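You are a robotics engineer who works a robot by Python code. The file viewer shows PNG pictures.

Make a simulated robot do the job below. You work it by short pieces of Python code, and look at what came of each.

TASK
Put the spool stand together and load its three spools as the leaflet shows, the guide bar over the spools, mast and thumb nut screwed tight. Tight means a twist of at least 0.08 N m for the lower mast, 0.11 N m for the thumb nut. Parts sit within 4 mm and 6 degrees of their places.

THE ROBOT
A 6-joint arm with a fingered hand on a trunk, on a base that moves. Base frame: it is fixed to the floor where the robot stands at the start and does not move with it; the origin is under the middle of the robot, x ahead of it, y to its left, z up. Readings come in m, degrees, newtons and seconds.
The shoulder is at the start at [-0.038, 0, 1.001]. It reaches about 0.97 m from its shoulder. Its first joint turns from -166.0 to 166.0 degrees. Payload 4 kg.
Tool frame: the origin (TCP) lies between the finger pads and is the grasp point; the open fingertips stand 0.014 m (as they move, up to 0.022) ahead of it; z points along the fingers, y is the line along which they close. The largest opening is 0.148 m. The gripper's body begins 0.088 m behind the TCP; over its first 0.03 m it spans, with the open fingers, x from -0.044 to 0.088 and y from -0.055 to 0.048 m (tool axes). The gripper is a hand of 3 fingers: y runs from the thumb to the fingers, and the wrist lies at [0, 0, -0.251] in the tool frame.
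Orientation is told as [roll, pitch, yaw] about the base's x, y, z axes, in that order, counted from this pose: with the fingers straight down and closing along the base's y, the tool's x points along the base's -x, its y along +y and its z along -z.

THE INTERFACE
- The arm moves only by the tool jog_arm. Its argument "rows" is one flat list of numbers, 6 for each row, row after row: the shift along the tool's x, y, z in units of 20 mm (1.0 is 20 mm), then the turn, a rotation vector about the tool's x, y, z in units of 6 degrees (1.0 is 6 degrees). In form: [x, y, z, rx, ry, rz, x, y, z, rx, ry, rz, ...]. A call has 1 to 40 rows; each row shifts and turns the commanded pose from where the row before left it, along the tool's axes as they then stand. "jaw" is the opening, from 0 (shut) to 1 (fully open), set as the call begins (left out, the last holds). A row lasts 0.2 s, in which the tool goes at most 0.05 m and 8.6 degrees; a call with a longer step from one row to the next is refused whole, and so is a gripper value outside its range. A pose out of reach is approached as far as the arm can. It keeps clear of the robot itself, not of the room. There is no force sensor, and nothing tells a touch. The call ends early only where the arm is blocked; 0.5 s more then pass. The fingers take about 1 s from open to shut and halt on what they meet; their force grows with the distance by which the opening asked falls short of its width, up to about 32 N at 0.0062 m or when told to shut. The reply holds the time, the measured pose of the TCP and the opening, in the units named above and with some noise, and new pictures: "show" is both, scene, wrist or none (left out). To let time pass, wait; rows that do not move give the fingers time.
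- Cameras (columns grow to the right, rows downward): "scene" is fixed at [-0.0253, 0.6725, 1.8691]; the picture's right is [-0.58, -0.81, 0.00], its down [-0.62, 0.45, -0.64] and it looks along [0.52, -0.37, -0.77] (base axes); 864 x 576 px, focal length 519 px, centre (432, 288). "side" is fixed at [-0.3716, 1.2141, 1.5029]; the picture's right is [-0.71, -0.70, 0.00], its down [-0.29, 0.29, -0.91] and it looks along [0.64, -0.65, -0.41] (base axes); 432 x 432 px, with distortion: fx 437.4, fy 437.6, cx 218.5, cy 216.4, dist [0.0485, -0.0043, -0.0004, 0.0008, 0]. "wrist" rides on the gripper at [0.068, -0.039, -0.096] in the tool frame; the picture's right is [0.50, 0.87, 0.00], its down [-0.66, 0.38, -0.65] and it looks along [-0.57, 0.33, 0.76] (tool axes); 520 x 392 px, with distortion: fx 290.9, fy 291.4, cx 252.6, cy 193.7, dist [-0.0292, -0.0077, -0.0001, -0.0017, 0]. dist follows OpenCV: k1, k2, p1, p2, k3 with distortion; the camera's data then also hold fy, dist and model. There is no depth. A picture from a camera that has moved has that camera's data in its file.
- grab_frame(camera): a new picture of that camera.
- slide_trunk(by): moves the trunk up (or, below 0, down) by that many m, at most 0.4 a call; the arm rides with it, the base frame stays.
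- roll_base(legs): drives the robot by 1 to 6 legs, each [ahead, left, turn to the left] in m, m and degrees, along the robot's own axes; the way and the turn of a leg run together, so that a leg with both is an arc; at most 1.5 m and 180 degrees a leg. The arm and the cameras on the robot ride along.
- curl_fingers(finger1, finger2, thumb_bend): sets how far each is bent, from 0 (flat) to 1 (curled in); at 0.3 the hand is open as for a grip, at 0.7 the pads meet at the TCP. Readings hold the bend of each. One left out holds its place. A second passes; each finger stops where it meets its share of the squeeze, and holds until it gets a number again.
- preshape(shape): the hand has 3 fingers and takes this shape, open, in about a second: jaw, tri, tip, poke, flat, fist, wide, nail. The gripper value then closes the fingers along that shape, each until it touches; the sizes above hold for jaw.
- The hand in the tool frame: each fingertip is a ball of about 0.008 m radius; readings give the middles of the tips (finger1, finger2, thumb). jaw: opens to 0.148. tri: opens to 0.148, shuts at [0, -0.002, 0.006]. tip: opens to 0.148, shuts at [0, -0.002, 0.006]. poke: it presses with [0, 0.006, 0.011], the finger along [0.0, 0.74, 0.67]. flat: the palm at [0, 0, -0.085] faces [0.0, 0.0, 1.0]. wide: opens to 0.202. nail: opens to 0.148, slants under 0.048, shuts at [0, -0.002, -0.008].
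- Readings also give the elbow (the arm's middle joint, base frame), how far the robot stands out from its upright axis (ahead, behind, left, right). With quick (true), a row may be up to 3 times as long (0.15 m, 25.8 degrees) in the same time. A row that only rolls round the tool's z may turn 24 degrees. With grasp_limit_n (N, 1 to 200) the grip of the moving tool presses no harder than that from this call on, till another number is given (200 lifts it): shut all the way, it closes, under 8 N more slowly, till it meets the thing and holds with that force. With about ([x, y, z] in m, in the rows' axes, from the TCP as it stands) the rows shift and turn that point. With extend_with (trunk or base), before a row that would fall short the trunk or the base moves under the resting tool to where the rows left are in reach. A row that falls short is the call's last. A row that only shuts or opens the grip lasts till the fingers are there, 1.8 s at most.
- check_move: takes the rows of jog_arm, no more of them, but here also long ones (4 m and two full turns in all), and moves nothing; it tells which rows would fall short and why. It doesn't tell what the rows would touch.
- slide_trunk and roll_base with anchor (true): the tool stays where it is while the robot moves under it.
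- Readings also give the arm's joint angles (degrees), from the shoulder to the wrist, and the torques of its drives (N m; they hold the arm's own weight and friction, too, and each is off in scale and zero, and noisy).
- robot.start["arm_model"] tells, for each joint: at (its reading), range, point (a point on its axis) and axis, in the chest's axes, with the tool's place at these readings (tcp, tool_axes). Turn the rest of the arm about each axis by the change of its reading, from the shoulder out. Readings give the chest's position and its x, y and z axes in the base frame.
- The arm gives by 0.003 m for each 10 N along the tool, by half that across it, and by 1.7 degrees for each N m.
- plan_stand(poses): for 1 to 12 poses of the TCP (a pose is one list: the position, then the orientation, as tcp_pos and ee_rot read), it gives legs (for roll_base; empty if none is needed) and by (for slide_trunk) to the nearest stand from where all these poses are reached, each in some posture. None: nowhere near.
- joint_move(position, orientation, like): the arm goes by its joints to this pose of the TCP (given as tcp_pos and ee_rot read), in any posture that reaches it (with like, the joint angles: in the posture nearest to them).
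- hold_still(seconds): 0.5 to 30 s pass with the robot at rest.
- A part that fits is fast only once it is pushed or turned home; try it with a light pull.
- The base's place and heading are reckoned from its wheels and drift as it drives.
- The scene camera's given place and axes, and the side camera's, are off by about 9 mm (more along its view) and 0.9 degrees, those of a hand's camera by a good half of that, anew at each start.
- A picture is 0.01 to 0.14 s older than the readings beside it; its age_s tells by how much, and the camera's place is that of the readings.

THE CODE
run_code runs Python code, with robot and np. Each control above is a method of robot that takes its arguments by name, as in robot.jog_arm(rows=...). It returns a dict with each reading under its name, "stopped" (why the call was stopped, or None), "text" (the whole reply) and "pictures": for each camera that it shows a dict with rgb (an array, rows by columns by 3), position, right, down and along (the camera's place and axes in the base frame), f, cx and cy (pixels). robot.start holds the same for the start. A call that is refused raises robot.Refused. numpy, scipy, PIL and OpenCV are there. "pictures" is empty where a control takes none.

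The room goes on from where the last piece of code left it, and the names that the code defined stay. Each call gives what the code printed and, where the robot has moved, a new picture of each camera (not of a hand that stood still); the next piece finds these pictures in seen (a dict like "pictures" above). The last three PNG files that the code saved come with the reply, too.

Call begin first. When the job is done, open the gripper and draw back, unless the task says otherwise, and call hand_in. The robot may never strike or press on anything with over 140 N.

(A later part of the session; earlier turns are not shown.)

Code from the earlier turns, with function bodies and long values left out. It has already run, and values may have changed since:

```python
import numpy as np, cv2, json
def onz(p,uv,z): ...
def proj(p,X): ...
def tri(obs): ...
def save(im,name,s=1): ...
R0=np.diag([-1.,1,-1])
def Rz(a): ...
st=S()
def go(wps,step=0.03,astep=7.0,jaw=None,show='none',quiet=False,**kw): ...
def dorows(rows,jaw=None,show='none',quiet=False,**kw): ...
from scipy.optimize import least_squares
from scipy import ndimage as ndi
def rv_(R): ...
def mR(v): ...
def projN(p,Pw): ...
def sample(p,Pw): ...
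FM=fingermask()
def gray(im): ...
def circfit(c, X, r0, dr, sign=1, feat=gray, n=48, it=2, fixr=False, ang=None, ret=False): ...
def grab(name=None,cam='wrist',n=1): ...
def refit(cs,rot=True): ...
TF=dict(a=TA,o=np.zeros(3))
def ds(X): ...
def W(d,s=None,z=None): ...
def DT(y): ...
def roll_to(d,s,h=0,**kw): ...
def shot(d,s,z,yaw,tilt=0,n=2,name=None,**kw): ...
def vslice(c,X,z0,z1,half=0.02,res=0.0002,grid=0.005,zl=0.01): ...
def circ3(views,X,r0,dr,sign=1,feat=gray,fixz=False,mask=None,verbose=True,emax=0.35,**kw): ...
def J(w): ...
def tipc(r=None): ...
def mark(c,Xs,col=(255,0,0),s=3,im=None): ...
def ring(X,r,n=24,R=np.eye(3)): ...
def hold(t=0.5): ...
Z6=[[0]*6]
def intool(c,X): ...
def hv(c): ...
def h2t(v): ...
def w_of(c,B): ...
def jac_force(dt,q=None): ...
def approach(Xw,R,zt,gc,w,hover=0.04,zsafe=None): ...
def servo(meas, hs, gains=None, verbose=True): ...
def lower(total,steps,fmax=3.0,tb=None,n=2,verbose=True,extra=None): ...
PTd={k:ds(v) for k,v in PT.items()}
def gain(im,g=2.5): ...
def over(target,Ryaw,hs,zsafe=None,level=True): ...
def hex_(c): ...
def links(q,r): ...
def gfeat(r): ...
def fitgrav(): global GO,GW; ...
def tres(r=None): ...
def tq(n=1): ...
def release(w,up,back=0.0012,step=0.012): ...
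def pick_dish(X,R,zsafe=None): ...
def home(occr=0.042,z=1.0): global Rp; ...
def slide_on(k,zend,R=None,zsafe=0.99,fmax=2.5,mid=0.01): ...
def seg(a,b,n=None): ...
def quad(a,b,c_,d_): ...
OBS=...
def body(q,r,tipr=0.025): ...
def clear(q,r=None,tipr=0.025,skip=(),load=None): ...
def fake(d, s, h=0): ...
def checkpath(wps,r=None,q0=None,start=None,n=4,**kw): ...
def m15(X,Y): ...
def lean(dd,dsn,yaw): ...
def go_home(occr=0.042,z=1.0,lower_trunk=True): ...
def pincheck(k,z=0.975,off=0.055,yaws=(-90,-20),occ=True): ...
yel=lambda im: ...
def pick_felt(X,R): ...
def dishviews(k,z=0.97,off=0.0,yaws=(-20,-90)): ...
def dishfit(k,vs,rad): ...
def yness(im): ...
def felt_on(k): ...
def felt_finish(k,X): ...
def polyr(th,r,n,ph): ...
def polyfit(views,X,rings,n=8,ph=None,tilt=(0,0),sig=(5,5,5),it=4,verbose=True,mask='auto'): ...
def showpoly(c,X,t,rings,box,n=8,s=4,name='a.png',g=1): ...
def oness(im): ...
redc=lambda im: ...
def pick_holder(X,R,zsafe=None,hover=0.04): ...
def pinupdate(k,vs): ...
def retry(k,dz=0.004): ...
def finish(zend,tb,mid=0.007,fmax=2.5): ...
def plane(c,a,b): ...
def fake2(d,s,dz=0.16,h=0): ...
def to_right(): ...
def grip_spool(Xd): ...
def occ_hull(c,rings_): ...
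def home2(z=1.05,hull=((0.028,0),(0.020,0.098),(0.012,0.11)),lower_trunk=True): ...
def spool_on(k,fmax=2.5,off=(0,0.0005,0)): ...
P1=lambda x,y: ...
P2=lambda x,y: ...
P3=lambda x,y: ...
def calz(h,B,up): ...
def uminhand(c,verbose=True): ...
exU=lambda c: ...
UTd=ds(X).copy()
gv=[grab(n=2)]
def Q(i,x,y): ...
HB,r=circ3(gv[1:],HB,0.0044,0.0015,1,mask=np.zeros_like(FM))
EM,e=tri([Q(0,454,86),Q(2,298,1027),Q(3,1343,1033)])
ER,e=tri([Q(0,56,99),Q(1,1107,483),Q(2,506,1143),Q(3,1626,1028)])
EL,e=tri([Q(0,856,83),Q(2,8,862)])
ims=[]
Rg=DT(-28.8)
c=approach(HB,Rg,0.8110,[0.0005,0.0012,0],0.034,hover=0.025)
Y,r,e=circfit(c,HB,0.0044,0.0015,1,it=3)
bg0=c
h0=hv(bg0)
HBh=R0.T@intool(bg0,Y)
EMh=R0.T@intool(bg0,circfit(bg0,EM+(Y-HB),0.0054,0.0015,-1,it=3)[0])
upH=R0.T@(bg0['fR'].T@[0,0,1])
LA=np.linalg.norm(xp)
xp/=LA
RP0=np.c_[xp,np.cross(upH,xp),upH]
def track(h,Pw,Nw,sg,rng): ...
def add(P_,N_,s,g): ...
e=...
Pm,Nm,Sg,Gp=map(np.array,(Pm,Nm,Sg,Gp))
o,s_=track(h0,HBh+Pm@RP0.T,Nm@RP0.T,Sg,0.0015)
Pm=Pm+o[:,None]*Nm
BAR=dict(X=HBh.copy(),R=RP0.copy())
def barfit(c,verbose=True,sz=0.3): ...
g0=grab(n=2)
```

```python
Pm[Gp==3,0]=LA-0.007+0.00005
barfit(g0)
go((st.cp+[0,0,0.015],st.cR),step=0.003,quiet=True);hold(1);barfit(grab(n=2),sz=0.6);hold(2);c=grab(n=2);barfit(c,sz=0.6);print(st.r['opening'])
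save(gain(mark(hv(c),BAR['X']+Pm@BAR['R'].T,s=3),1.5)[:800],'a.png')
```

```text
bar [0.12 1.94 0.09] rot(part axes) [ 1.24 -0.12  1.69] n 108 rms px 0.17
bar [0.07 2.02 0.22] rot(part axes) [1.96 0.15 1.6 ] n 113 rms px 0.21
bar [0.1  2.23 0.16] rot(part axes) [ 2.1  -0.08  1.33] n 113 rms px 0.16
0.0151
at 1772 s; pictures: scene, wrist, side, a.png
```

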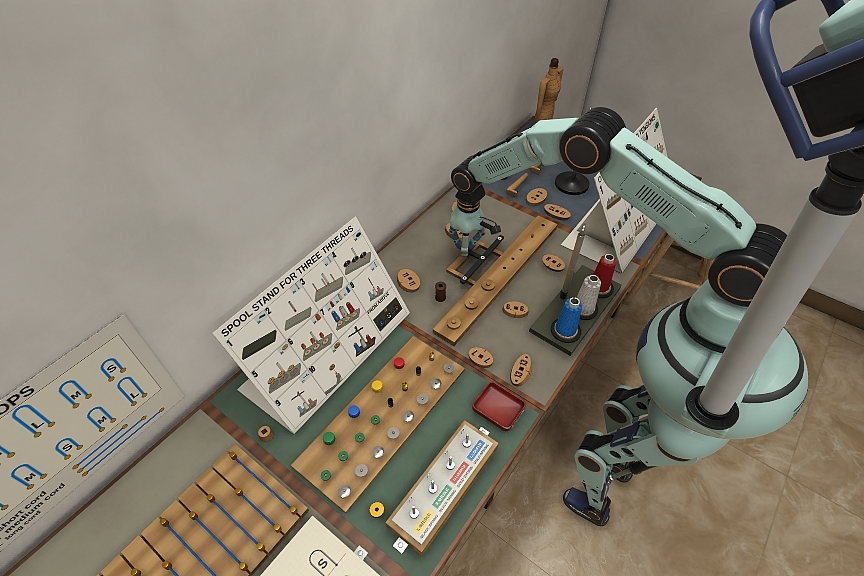

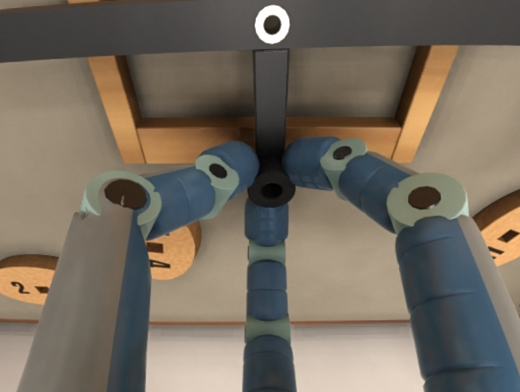

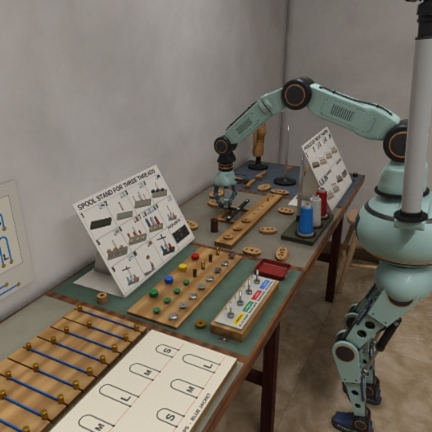

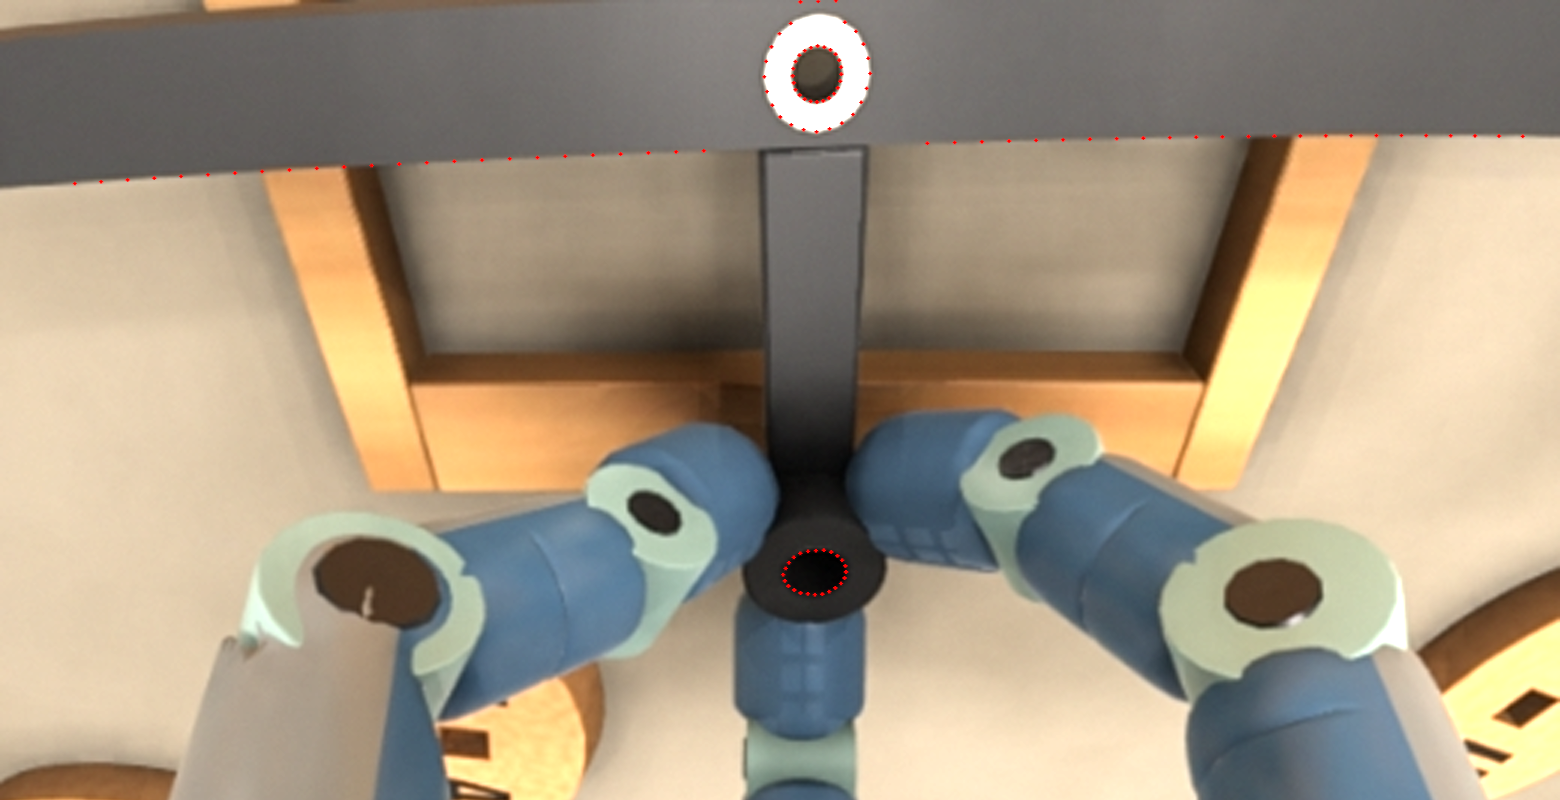

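```python
wp=[(W(0.75,0.21,0.95),Rg),(W(0.66,0.22,1.14),Rg),(W(0.47,0.237,1.14),DT(-30))]
checkpath(wp,start=(st.cp,st.cR),n=6)
go(wp,step=0.02,quiet=True)
vs=[shot(0.475,0.257,1.115,-30),shot(0.475,0.217,1.115,-30),shot(0.478,0.255,1.095,-30),shot(0.478,0.219,1.095,-30)]
refit(vs,rot=True)
for c in vs: barfit(c)
UT=W(UTd);ims=[]
for c in vs:
    u,v=proj(c,UT).astype(int);print(u,v);v=max(v,45);ims.append(mark(c,np.vstack([ring(UT,0.003,8),ring(UT-[0,0,0.034],0.008,12)]),s=8)[(v-45)*8:(v+25)*8,(u-28)*8:(u+28)*8])
save(np.hstack(ims),'a.png')
```

```text
[0.75 0.21 0.95] [ -1.  47.   0.  72.  -0.  56. -60.] [(92, 'finger', 'brown'), (147, 'upper', 'umast'), (166, 'finger', 'wall')]
[0.66 0.22 1.14] [  0.  21.   0.  84.   0.  69. -61.] [(142, 'cam', 'umast'), (196, 'finger', 'brown'), (203, 'finger', 'wall')]
[0.47  0.237 1.14 ] [  3.  -6.   0. 122.   0.  60. -63.] [(58, 'finger', 'umast'), (189, 'finger', 'leaf2'), (201, 'finger', 'mast')]
refit [ 0.5158 -0.38   -0.0203] [-0.041  -0.0476  0.0417]
bar [0.07 2.03 0.09] rot(part axes) [1.46 0.53 1.69] n 116 rms px 0.26
bar [0.02 2.07 0.27] rot(part axes) [1.69 0.24 1.81] n 115 rms px 0.43
bar [0.05 2.03 0.28] rot(part axes) [1.3  0.33 1.86] n 117 rms px 0.43
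bar [0.08 1.99 0.29] rot(part axes) [1.59 0.24 1.77] n 116 rms px 0.33
305 90
227 89
308 101
225 102
at 1781 s; pictures: scene, wrist, side, a.png
```

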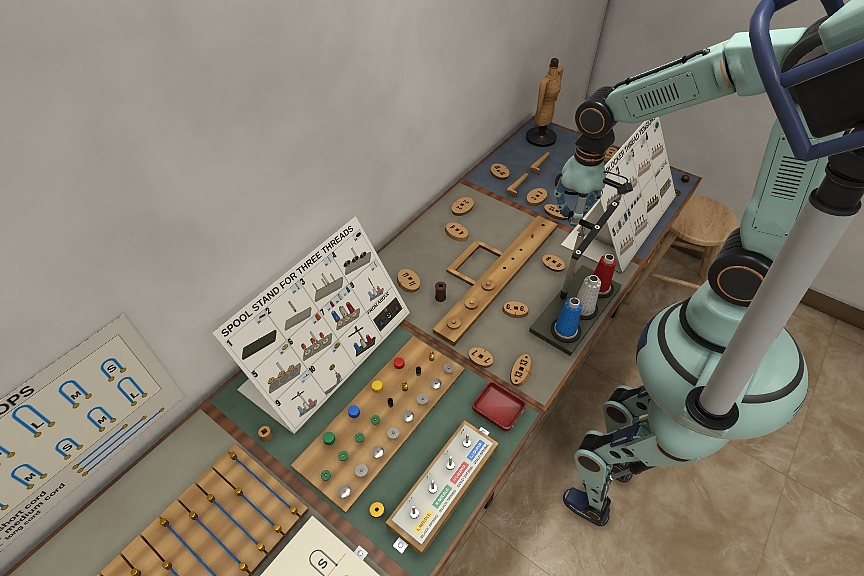

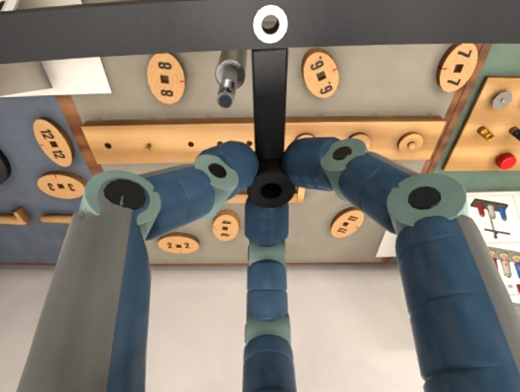

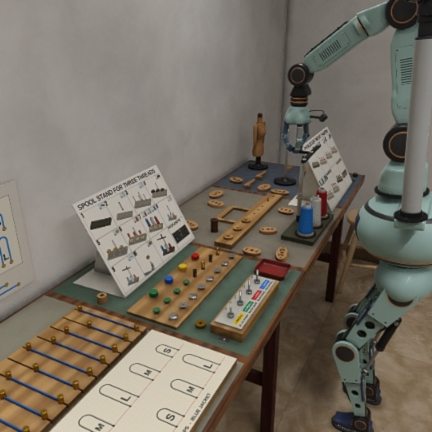

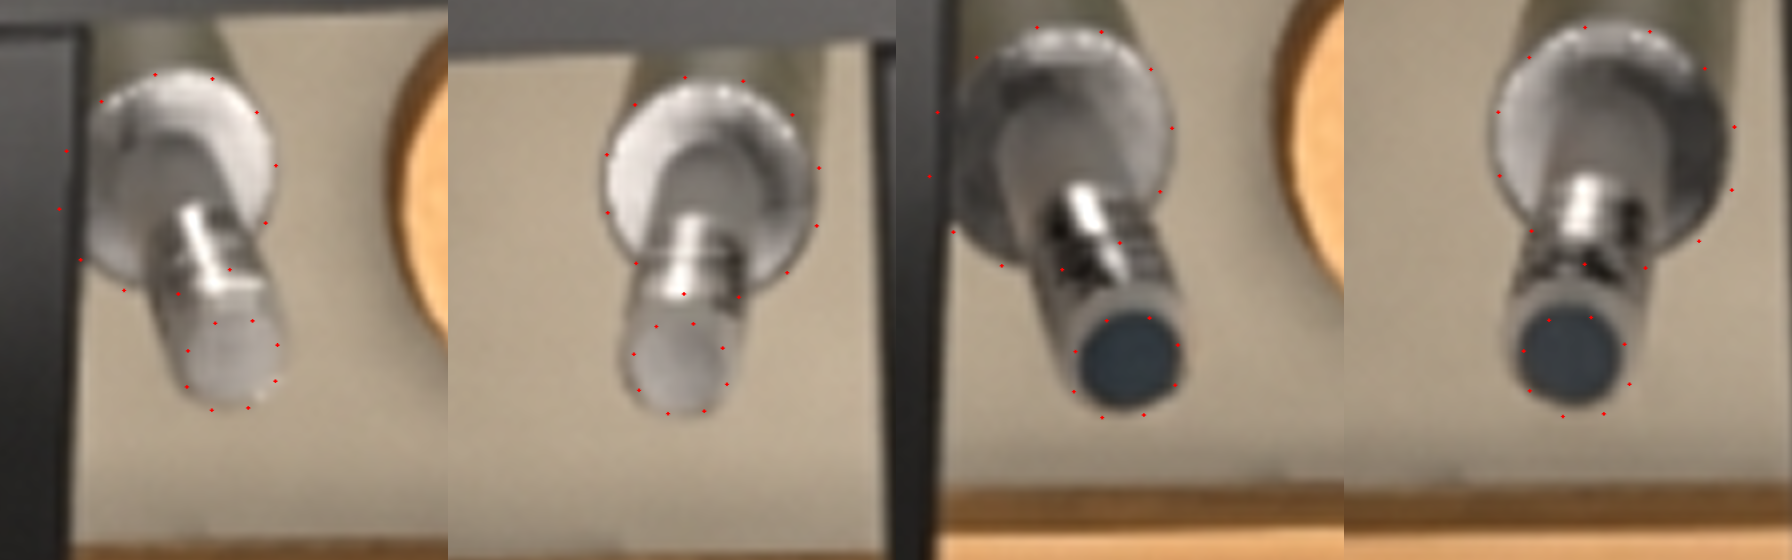

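```python
Ys=[circfit(c,UT,0.003,0.0012,1,it=3)[0] for c in vs[2:]];print([np.round((y-UT)*1e3,2) for y in Ys])
Xt,e=tri([(c,proj(c,y)) for c,y in zip(vs[2:],Ys)]);print(np.round((Xt-UT)*1e3,2),e)
UT2=np.mean(Ys,0)
def barpose(target,Rh=None,yaw=0):
    Rh=BAR['R'] if Rh is None else Rh
    RPw=Rz(TF['a']+180+yaw);R=RPw@Rh.T@R0.T      # tool orientation
    B=BAR['X']+Rh@[0,0,-0.0183];return target-R@h2t(B),R
Rh=RP0@mR(np.radians([1.5,0.25,1.75]))
p,R=barpose(UT2+[0,0,0.014],Rh)
print(np.round(np.degrees(rv_(R@DT(-30).T)),2))
go((p,R),step=0.01,quiet=True);hold();c=grab(n=2);st.cR=mR(0.6*rv_(c['fR']@st.cR.T))@st.cR;go((p,R),quiet=True);hold()
def mB(c):
    X,Rb_=barfit(c,False);return w_of(c,X+Rh@[0,0,-0.0183]),UT2
c,Bw,Tw=servo(mB,[0.010,0.007,0.005,0.003]);barfit(c)
def barworld(c):
    Rw_=Rz(-TF['a']-180)@c['fR']@R0@BAR['R'];return np.round(np.degrees(rv_(Rw_)),1)
print(barworld(c))
```

```text
[array([-0.41,  0.11,  0.  ]), array([-0.47, -0.56,  0.  ])]
[-1.22 -0.59  1.97] [0.0001 0.0001]
[ 1.49  0.92 -1.86]
diff [  1.04  -0.22 -13.94] | diff [-0.17  0.02 -9.67] | diff [ 0.15 -0.07 -7.28] | diff [-0.03 -0.39 -4.81] | final diff [-0.49 -0.35 -2.77]
bar [0.03 1.77 0.16] rot(part axes) [0.74 0.88 1.93] n 117 rms px 0.22
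[-0.8  0.6  0.1]
at 1788 s; pictures: scene, wrist, side
```

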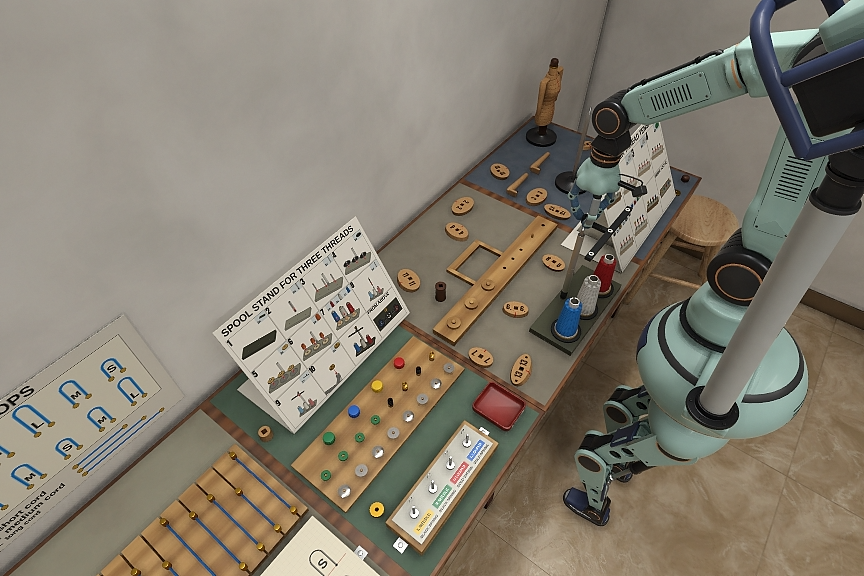

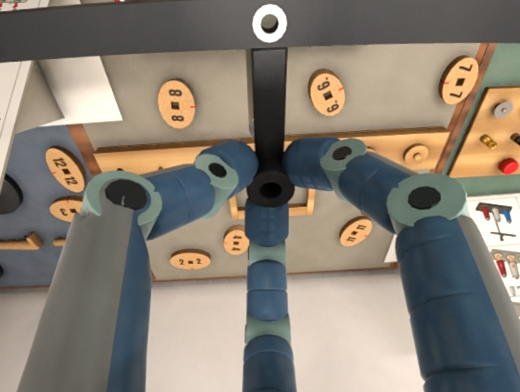

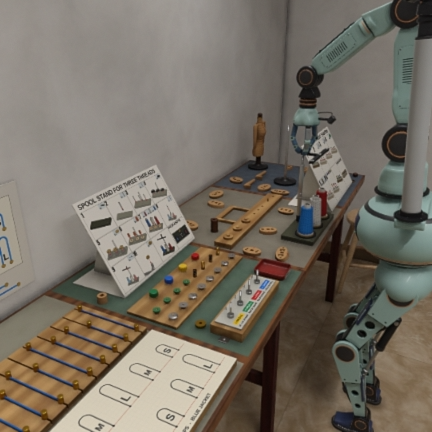

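```python
def exB(c):
    B,_=mB(c);return '%s %s\n'%(np.round((B-UT2)*1e3,1),barworld(c))
hit,c,tb=lower(0,[0.0015]*6+[0.003]*8+[0.0015]*6,fmax=2.5,extra=exB,n=3)
```

```text
1.5/1.1 [-0.1 -0.4  0.2] [-0.2  0.6  1.6] [-1.1  0.7  0.3]
 | 3.0/3.1 [-0.1 -0.   0. ] [ 0.4  0.9 -0.4] [-1.   0.6  0.3]
 | 4.5/4.6 [-0.1 -0.1  0.4] [ 0.4  0.2 -1.9] [-1.4  0.9  0.3]
 | 6.0/5.8 [0.2 0.1 0. ] [ 0.1  0.8 -3.1] [-1.3  0.9  0.2]
 | 7.5/7.1 [ 0.4 -0.   0.1] [ 0.1  0.  -4.4] [-1.   0.9  0.1]
 | 9.0/9.1 [-0.1 -0.3  0.4] [ 0.5  0.7 -6.4] [-1.3  0.7  0.3]
 | 12.0/12.7 [-0.2 -0.2  0.2] [ -0.5   0.4 -10. ] [-1.4  0.7  0.2]
 | 15.0/15.5 [0.3 0.2 0. ] [  0.7  -0.1 -12.7] [-0.8  0.3  0.6]
 | 18.0/17.6 [-1.1 -0.2  0.5] [  0.4   0.2 -14.8] [ 0.1 -0.1  0. ]
 | 21.0/20.8 [-0.3 -0.3  0.1] [  0.5  -0.5 -18.3] [-0.4 -0.2  0. ]
 | 24.0/23.9 [-0.2 -0.6 -0.1] [  0.5   0.3 -19. ] [-2.6  2.9  0.5]
 | 27.0/27.2 [-0.  -0.5 -0. ] [  0.5  -0.7 -24.8] [ 1.5 -0.  -0.7]
 | 30.0/30.2 [-0.6 -0.2  0.1] [  0.9  -0.6 -29.3] [ 1.5 -1.9 -0.4]
 | 33.0/32.9 [-0.1 -0.3  0.2] [  1.   -0.5 -31.1] [ 3.1 -1.5 -0.6]
 | 34.5/34.1 [-0.4 -0.2  0. ] [  0.8  -0.3 -32.2] [ 4.3 -1.4 -0.9]
 | 36.0/36.0 [-0.4 -0.1  0.4] [  0.5  -0.3 -33.6] [ 4.8 -0.6 -0.9]
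 | 37.5/37.0 [-0.1 -0.3  0.1] [  0.4  -0.7 -34.9] [ 4.3 -1.6 -0.8]
 | 39.0/37.6 [-0.6 -0.7 -3.4] [  0.5  -0.8 -36.8] [ 4.3 -3.5 -0.6]
 | CONTACT
at 1822 s; pictures: scene, wrist, side
```

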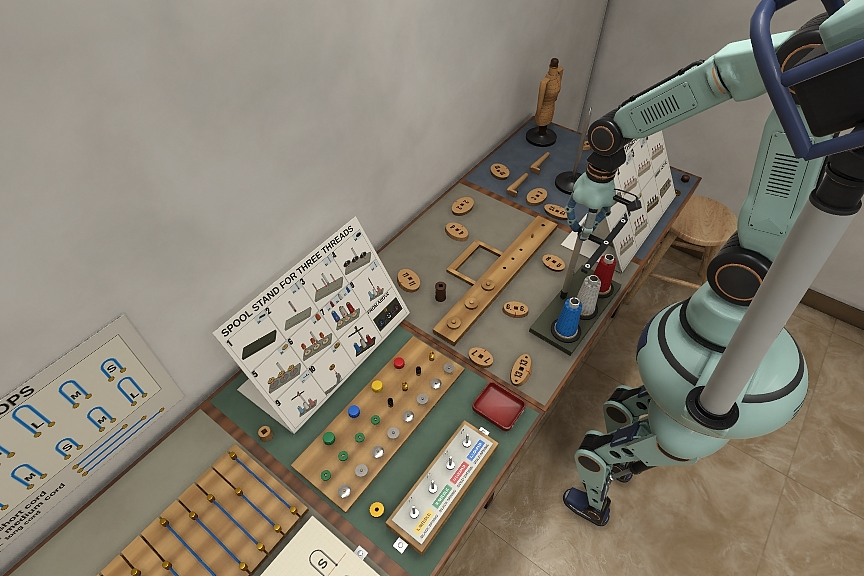

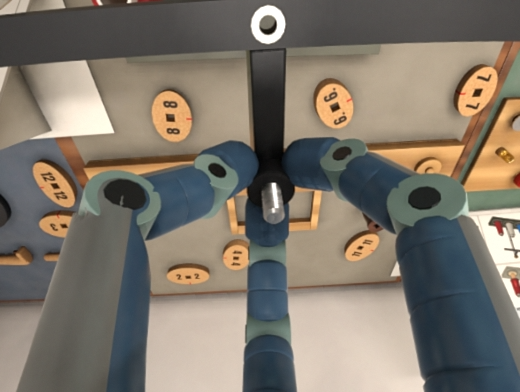

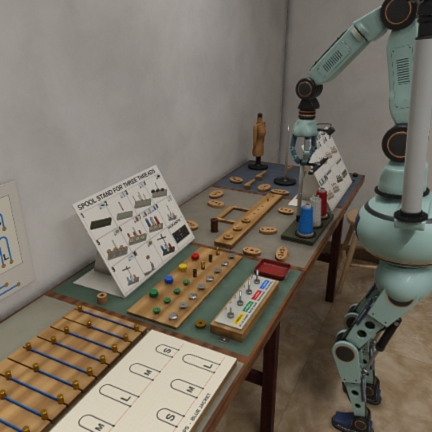

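```python
hit,c,tb=lower(0,[0.001]*4,fmax=8,tb=tb,n=3)
for i in range(5):
    go((st.cp+[0,0,0.001],st.cR),quiet=True);F=jac_force(tq(3)-tb)[:3];print(np.round(F,1))
    if F[2]>-2: break
release(0.036,1.11,back=0,step=0.008)
ev=[shot(0.43,0.237,1.14,-30),shot(0.40,0.20,1.13,-30),shot(0.40,0.27,1.13,-30),shot(0.41,0.22,1.13,-100),shot(0.43,0.237,1.13,-190)]
refit(ev,rot=False)
def eyes(ev):
    out={}
    for k in ('hL','hM','hR'):
        X=W(0.395,PTd[k][1],1.0402);X,r=circ3(ev,X,0.0054,0.003,-1,mask=None);out[k]=ds(X)
    X,r=circ3(ev,W(UTd),0.003,0.0015,1);out['top']=ds(X)
    print('yaw',np.degrees(np.arctan2(out['hR'][0]-out['hL'][0],out['hR'][1]-out['hL'][1])));return out
EY=eyes(ev)
save(cv2.resize(ev[0]['rgb'][::-1,::-1],None,fx=2,fy=2,interpolation=cv2.INTER_CUBIC),'a.png')
```

```text
1.0/0.4 [-0.5 -0.3 -5.4]  | 2.0/0.7 [ 0.  -0.6 -8.3]  | CONTACT
[-0.3 -0.5 -6.5]
[ 0.2 -0.1 -3.9]
[-0.3 -0.5 -1.7]
refit [-0.3976  1.1904 -0.1447] [0. 0. 0.]
circ [0.3948 0.1454 1.0372] r [5.36 5.38 5.23] res [0.28 0.33 0.22]
circ [0.3955 0.2375 1.0371] r [5.25 5.38 5.41 5.32 5.24] res [0.61 0.43 0.28 0.19 0.32]
circ [0.3965 0.3293 1.0371] r [5.36 5.44 5.42] res [0.67 0.41 0.48]
circ [0.4555 0.2369 1.065 ] r [2.68 3.59 3.05 1.76 2.65] res [0.86 0.95 1.03 0.57 0.7 ]
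yaw 0.5370818091821037
at 1845 s; pictures: scene, wrist, side, a.png
```

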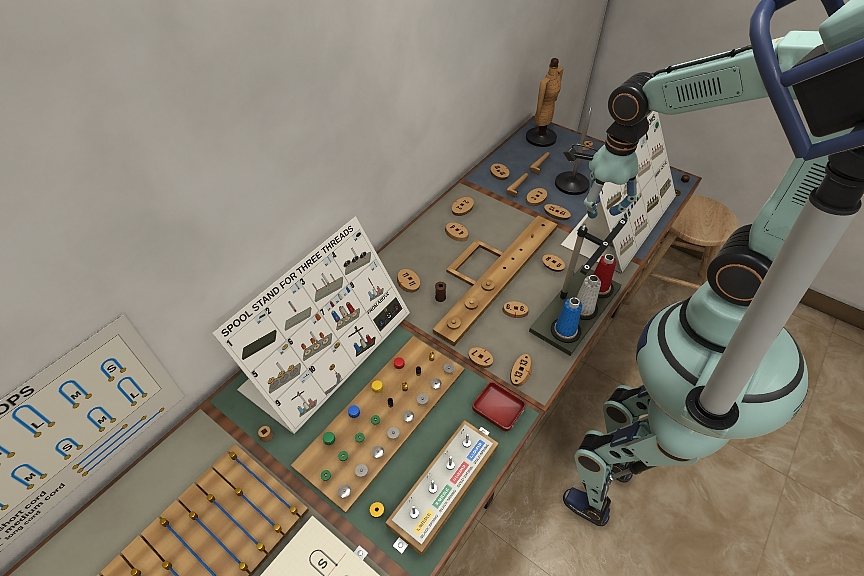

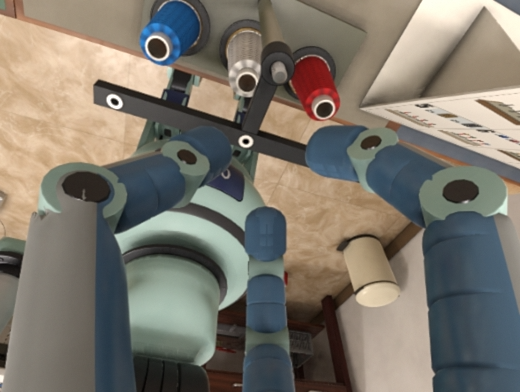

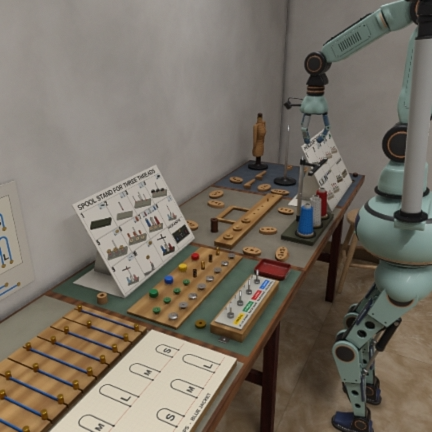

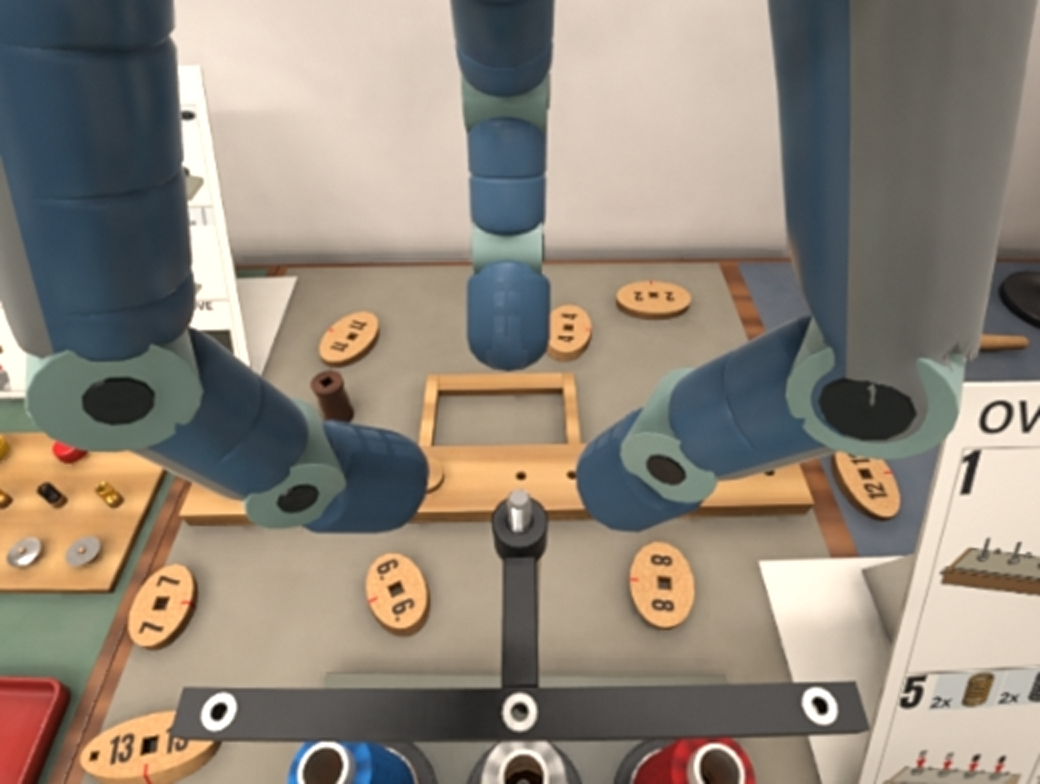

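```python
OBS['bar']=(np.vstack([np.c_[np.full(28,0.395),np.linspace(0.13,0.345,28),np.full(28,1.035)],np.c_[np.linspace(0.395,0.454,9),np.full(9,0.237),np.full(9,1.037)]]),0.009)
go([(W(0.45,0.22,1.16),DT(-110)),(W(0.50,0.22,1.18),DT(-30))],quiet=True)
roll_to(0.11,0.22);roll_to(0.11,-0.42);print(np.round(ds(st.p),3))
WALL=0.960
wp=[(W(0.49,-0.46,1.0),DT(-30)),(W(0.49,-0.474,0.89),DT(-30)),(W(0.485,-0.485,0.875),DT(-110))]
checkpath(wp,start=(st.cp,st.cR))
go(wp[:2],quiet=True);nv=[grab(n=2)];go(wp[2:],quiet=True);nv.append(grab(n=2));refit(nv,rot=False)
save(np.hstack([cv2.resize(c['rgb'][:280,60:470],None,fx=2.2,fy=2.2,interpolation=cv2.INTER_CUBIC) for c in nv]),'a.png')
```

```text
base (array([0.1106, 0.2195]), np.float64(0.02597237403529462)) None ['robot x, y, heading: [0.176, -0.1787, 18.4]', 'stands out: [0.43, 0.26, 0.344, 0.26]']
base (array([ 0.0974, -0.4217]), np.float64(0.625972374035296)) None ['robot x, y, heading: [-0.0387, 0.4256, 19.0]', 'stands out: [0.43, 0.26, 0.346, 0.26]']
[ 0.464 -0.426  1.179]
[ 0.49 -0.46  1.  ] [ -5.  14.   0. 123.  -1.  38. -54.] [(270, 'finger', 'leaf1'), (309, 'finger', 'cork'), (408, 'finger', 'wall')]
[ 0.49  -0.474  0.89 ] [ -6.  29.   0. 124.  -1.  22. -52.] [(214, 'finger', 'leaf1'), (245, 'finger', 'cork'), (408, 'finger', 'wall')]
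[ 0.485 -0.485  0.875] [ -8.  31.   0. 125.  -2.  19.  30.] [(216, 'finger', 'leaf1'), (249, 'finger', 'cork'), (411, 'wrist', 'wall')]
refit [ 0.5298 -0.8002  0.6527] [0. 0. 0.]
at 1863 s; pictures: scene, wrist, side, a.png
```

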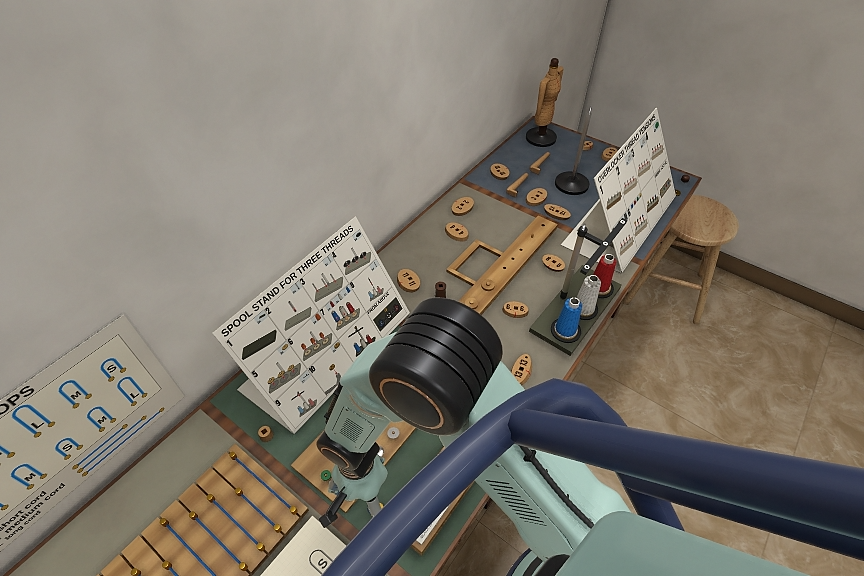

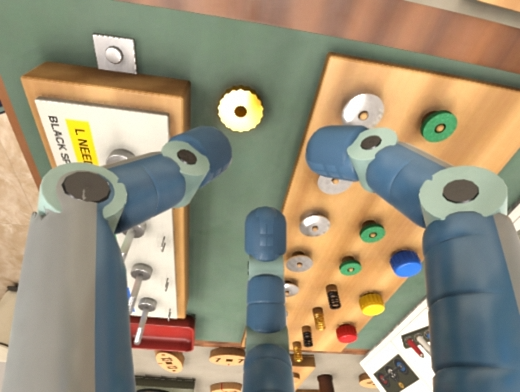

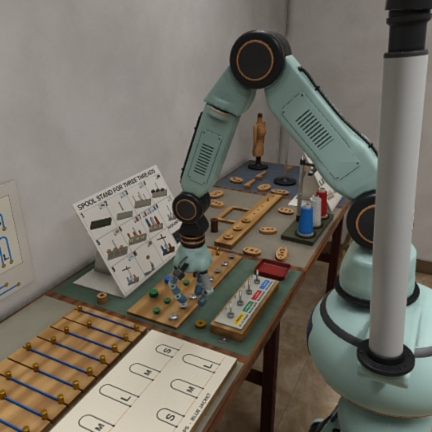

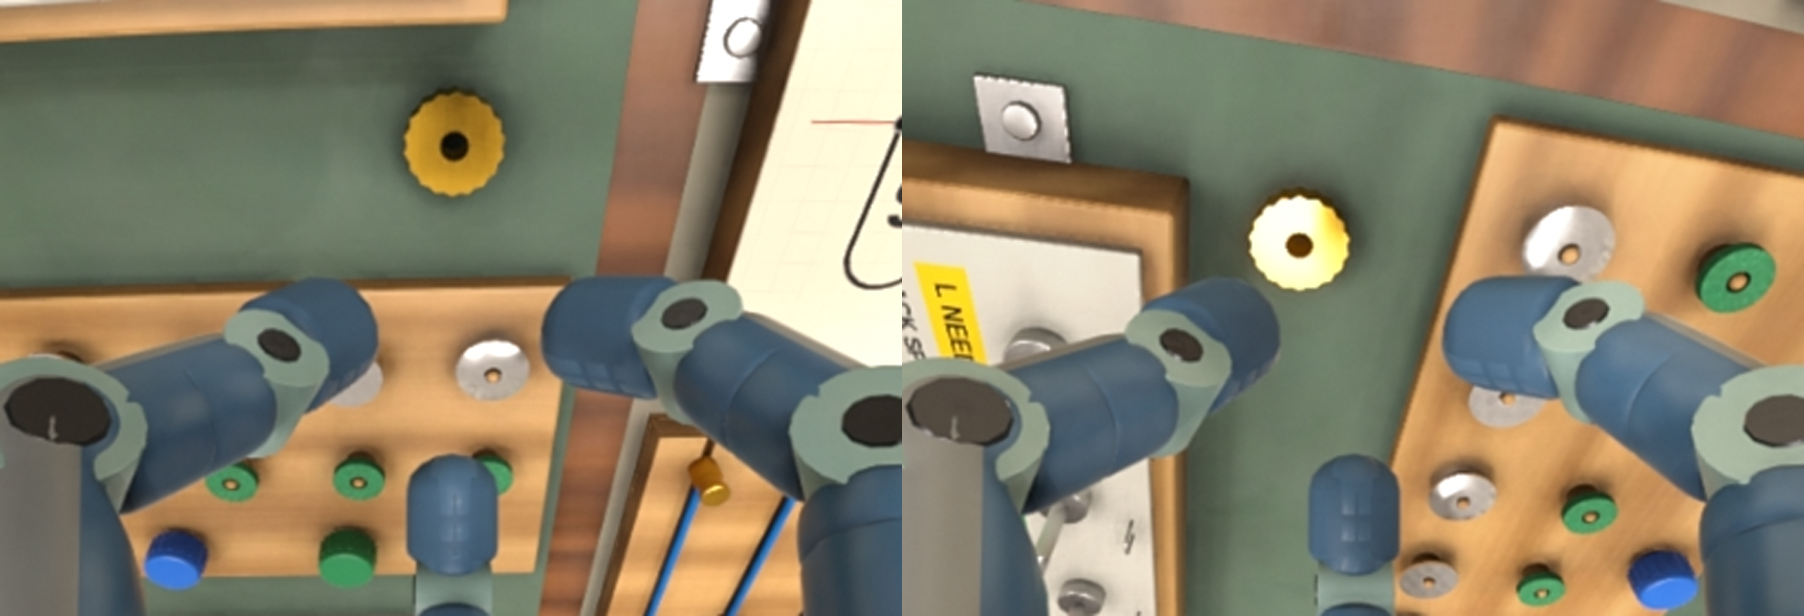

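```python
def Qn(i,x,y): return (nv[i],np.array([60+(x-902*i+0.5)/2.2-0.5,(y+0.5)/2.2-0.5]))
XN,e=tri([Qn(0,454,146),Qn(1,1299,245)]);print('nut',ds(XN),e)
XN,r=circ3(nv,XN,0.0041,0.0012,1,mask=None)
X_,e=tri([Qn(0,503,20),Qn(1,1172,211)]);print('board top corner',ds(X_),e)
X_,e=tri([Qn(0,568,289),Qn(1,1497,124)]);print('tray corner',ds(X_),e)
print('post',ds(onz(nv[1],Qn(1,1035,345)[1],0.82)))
wp=[(W(0.52,-0.44,0.98),DT(-60)),(W(0.66,-0.30,0.93),DT(-30)),(W(0.68,-0.20,0.95),DT(-30))]
checkpath(wp,start=(st.cp,st.cR),tipr=0.05)
dorows(Z6*4,jaw=J(0.11),quiet=True)
go(wp[:2],quiet=True);l1=grab(n=3);go(wp[2:],quiet=True);l2=grab(n=3)
save(np.hstack([cv2.resize(c['rgb'][::-1,::-1],None,fx=2,fy=2,interpolation=cv2.INTER_CUBIC) for c in (l1,l2)]),'a.png')
```

```text
nut [ 0.473  -0.4756  0.791 ] [0. 0.]
circ [ 0.473  -0.4756  0.7912] r [4.11 3.87] res [0.03 0.03]
board top corner [ 0.4388 -0.486   0.8055] [0.0003 0.0003]
tray corner [ 0.5208 -0.5167  0.7867] [0.0008 0.0008]
post [ 0.4045 -0.4479  0.82  ]
[ 0.52 -0.44  0.98] [ -2.  20.   0. 118.  -0.  37. -27.] [(221, 'finger', 'leaf1'), (248, 'finger', 'cork'), (406, 'wrist', 'wall')]
[ 0.66 -0.3   0.93] [ 13.  42.   0.  84.   2.  48. -73.] [(68, 'finger', 'leaf1'), (227, 'finger', 'wall'), (228, 'finger', 'cork')]
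[ 0.68 -0.2   0.95] [ 21.  48.   0.  70.   2.  57. -82.] [(59, 'finger', 'leaf1'), (207, 'finger', 'wall'), (227, 'finger', 'brown')]
at 1873 s; pictures: scene, wrist, side
```

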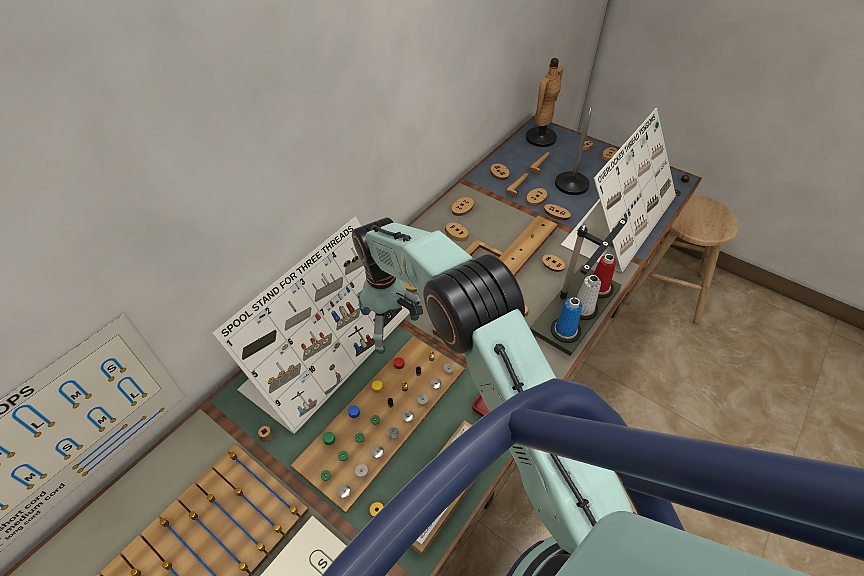

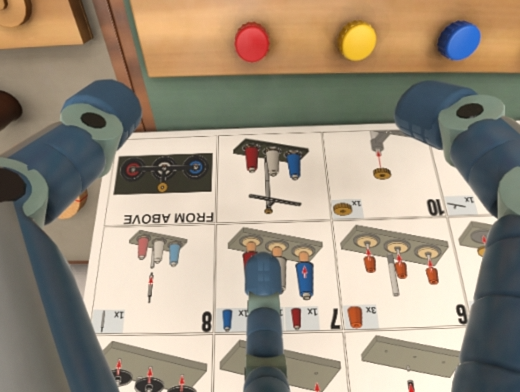

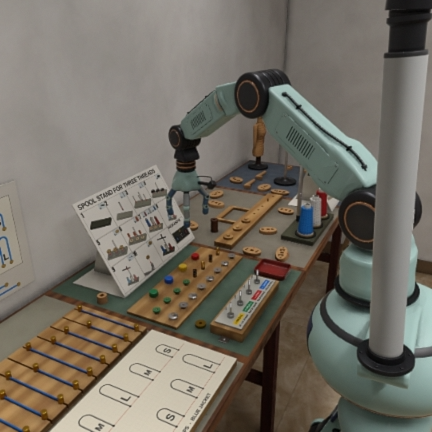

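```python
a=cv2.resize(l2['rgb'][120:235,100:450][::-1,::-1],None,fx=5,fy=5,interpolation=cv2.INTER_CUBIC)
b=cv2.resize(l1['rgb'][110:260,100:450][::-1,::-1],None,fx=5,fy=5,interpolation=cv2.INTER_CUBIC)
save(np.vstack([a,b]),'d.png')
```

```text
at 1873 s; pictures: d.png
```

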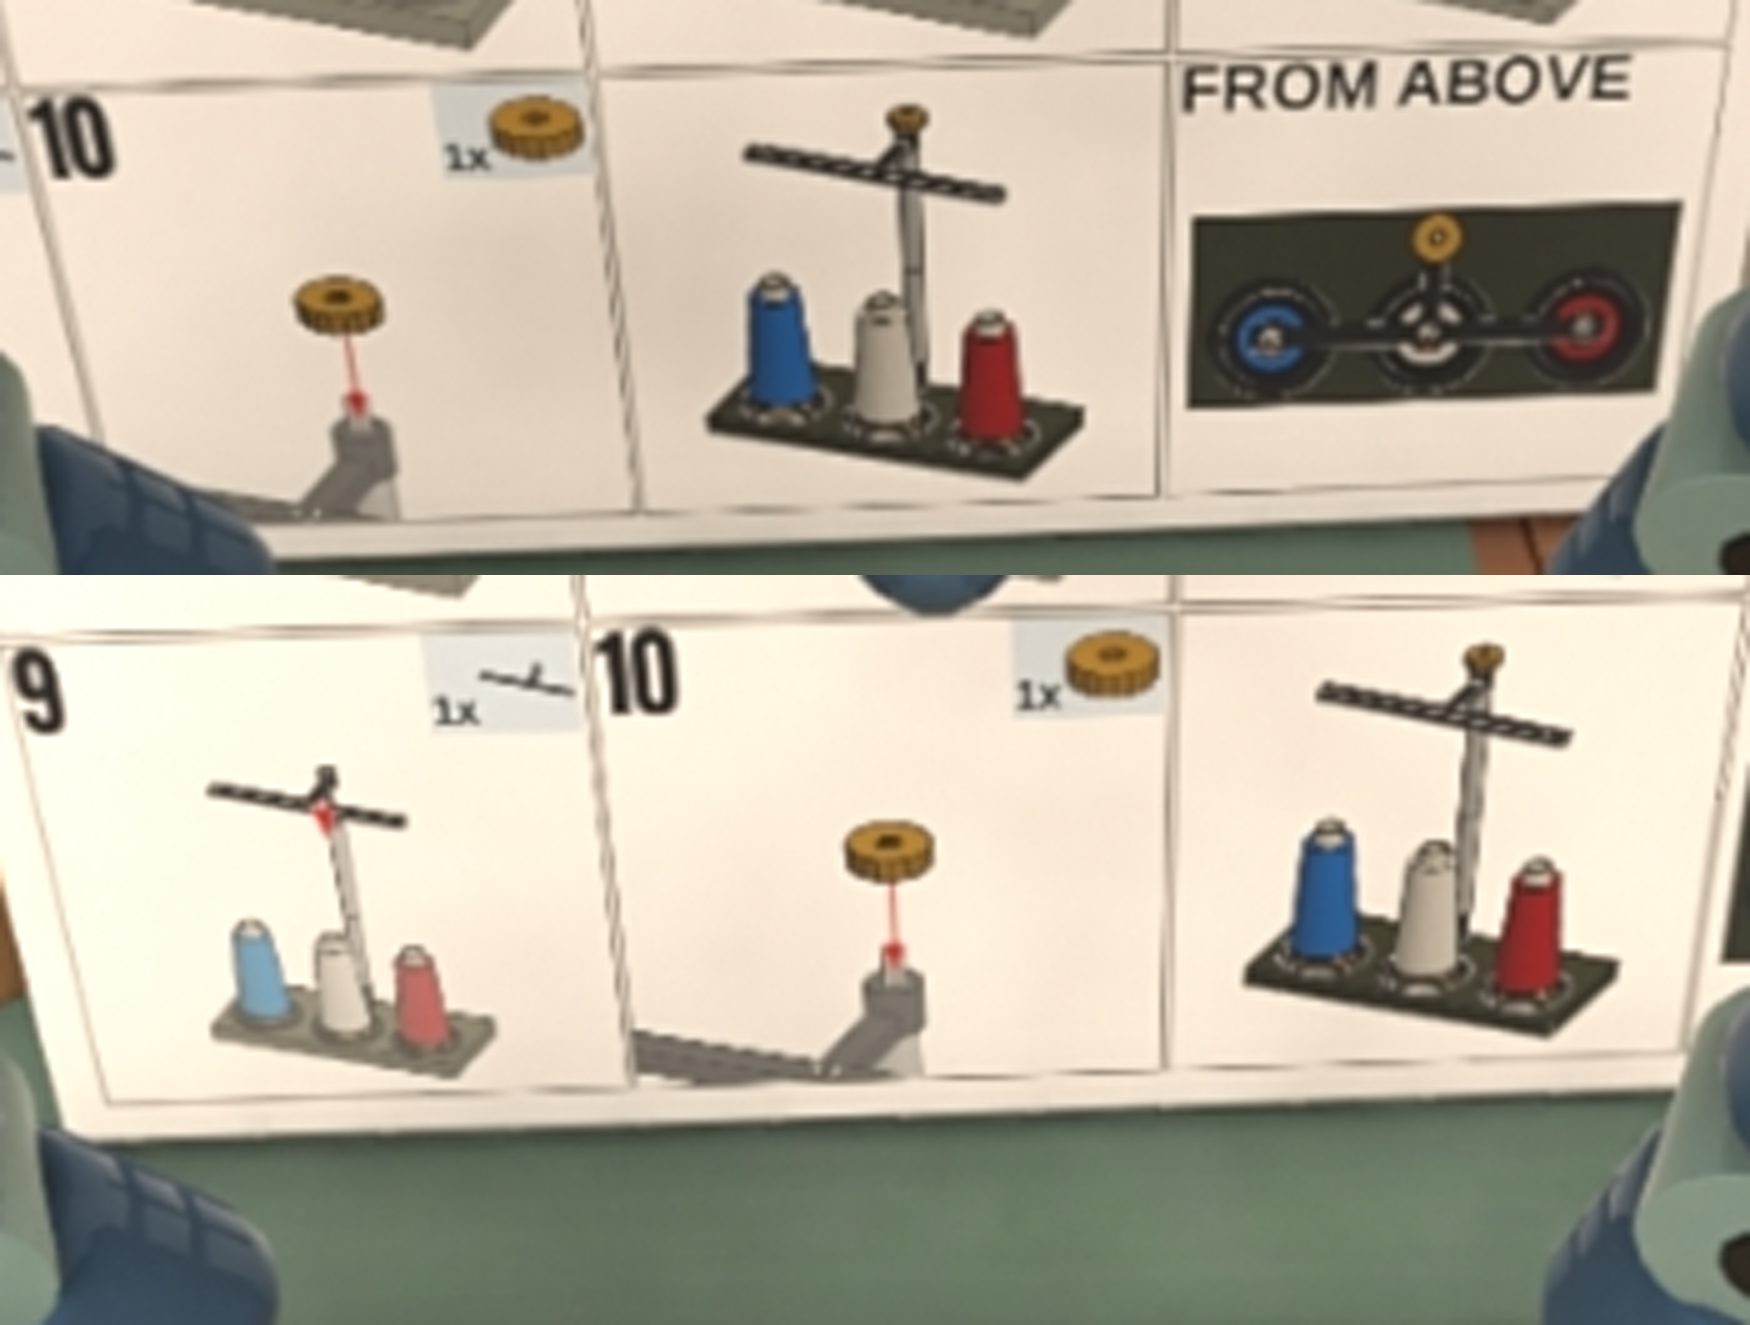

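```python
Rn=DT(-140)
go([(W(0.62,-0.30,0.97),DT(-40)),(W(0.50,-0.46,0.95),DT(-90))],quiet=True)
dorows(Z6*4,jaw=J(0.040),quiet=True)
go((W(0.473,-0.4756,0.90),Rn),quiet=True)
c=approach(XN,Rn,0.825,[0.0005,0.001,0],0.040,hover=0.03)
Y,r,e=circfit(c,XN,0.0041,0.0012,1,it=3);print(np.round((Y-XN)*1e3,2),r,np.round(intool(c,Y)*1e3,2))
e_=intool(c,Y)-[0.0005,0.001,0];go((st.cp+st.cR@np.r_[e_[:2],0],st.cR),quiet=True)
hit,c,tb=lower(0,[0.007]*3+[0.0015]*8,fmax=2.0,n=3,extra=lambda c:'z %.4f\n'%c['fp'][2])
Y,r,e=circfit(c,Y,0.0041,0.0012,1,it=3);print(np.round((Y-XN)*1e3,2),r,np.round(intool(c,Y)*1e3,2),tipc())
```

```text
approach err [ 0.   -1.38 -0.72]
[ 0.11 -1.25  0.  ] 0.004117301697399041 [ 0.62  1.06 33.11]
7.0/6.6 [ 0.6  0.4 -0.3] z 0.8182
 | 14.0/13.5 [0.  0.  0.2] z 0.8113
 | 21.0/20.4 [ 0.6  0.4 -0.2] z 0.8045
 | 22.5/21.9 [ 1.1  0.4 -0.7] z 0.8029
 | 24.0/23.1 [ 0.9  0.  -0.3] z 0.8017
 | 25.5/24.6 [ 0.6  0.1 -0.6] z 0.8002
 | 27.0/26.8 [ 0.9  0.4 -0.7] z 0.7981
 | 28.5/28.0 [ 1.   0.4 -0.5] z 0.7968
 | 30.0/28.6 [ 0.3  1.  -1.2] z 0.7962
 | 31.5/28.7 [ 1.1  1.  -5.5] z 0.7961
 | CONTACT
[-0.01 -1.87  0.  ] 0.004221522948746945 [-0.31  0.88  4.95] (array([0.0004, 0.0002, 0.0059]), np.float64(0.028198420824267875))
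at 1903 s; pictures: scene, wrist, side
```

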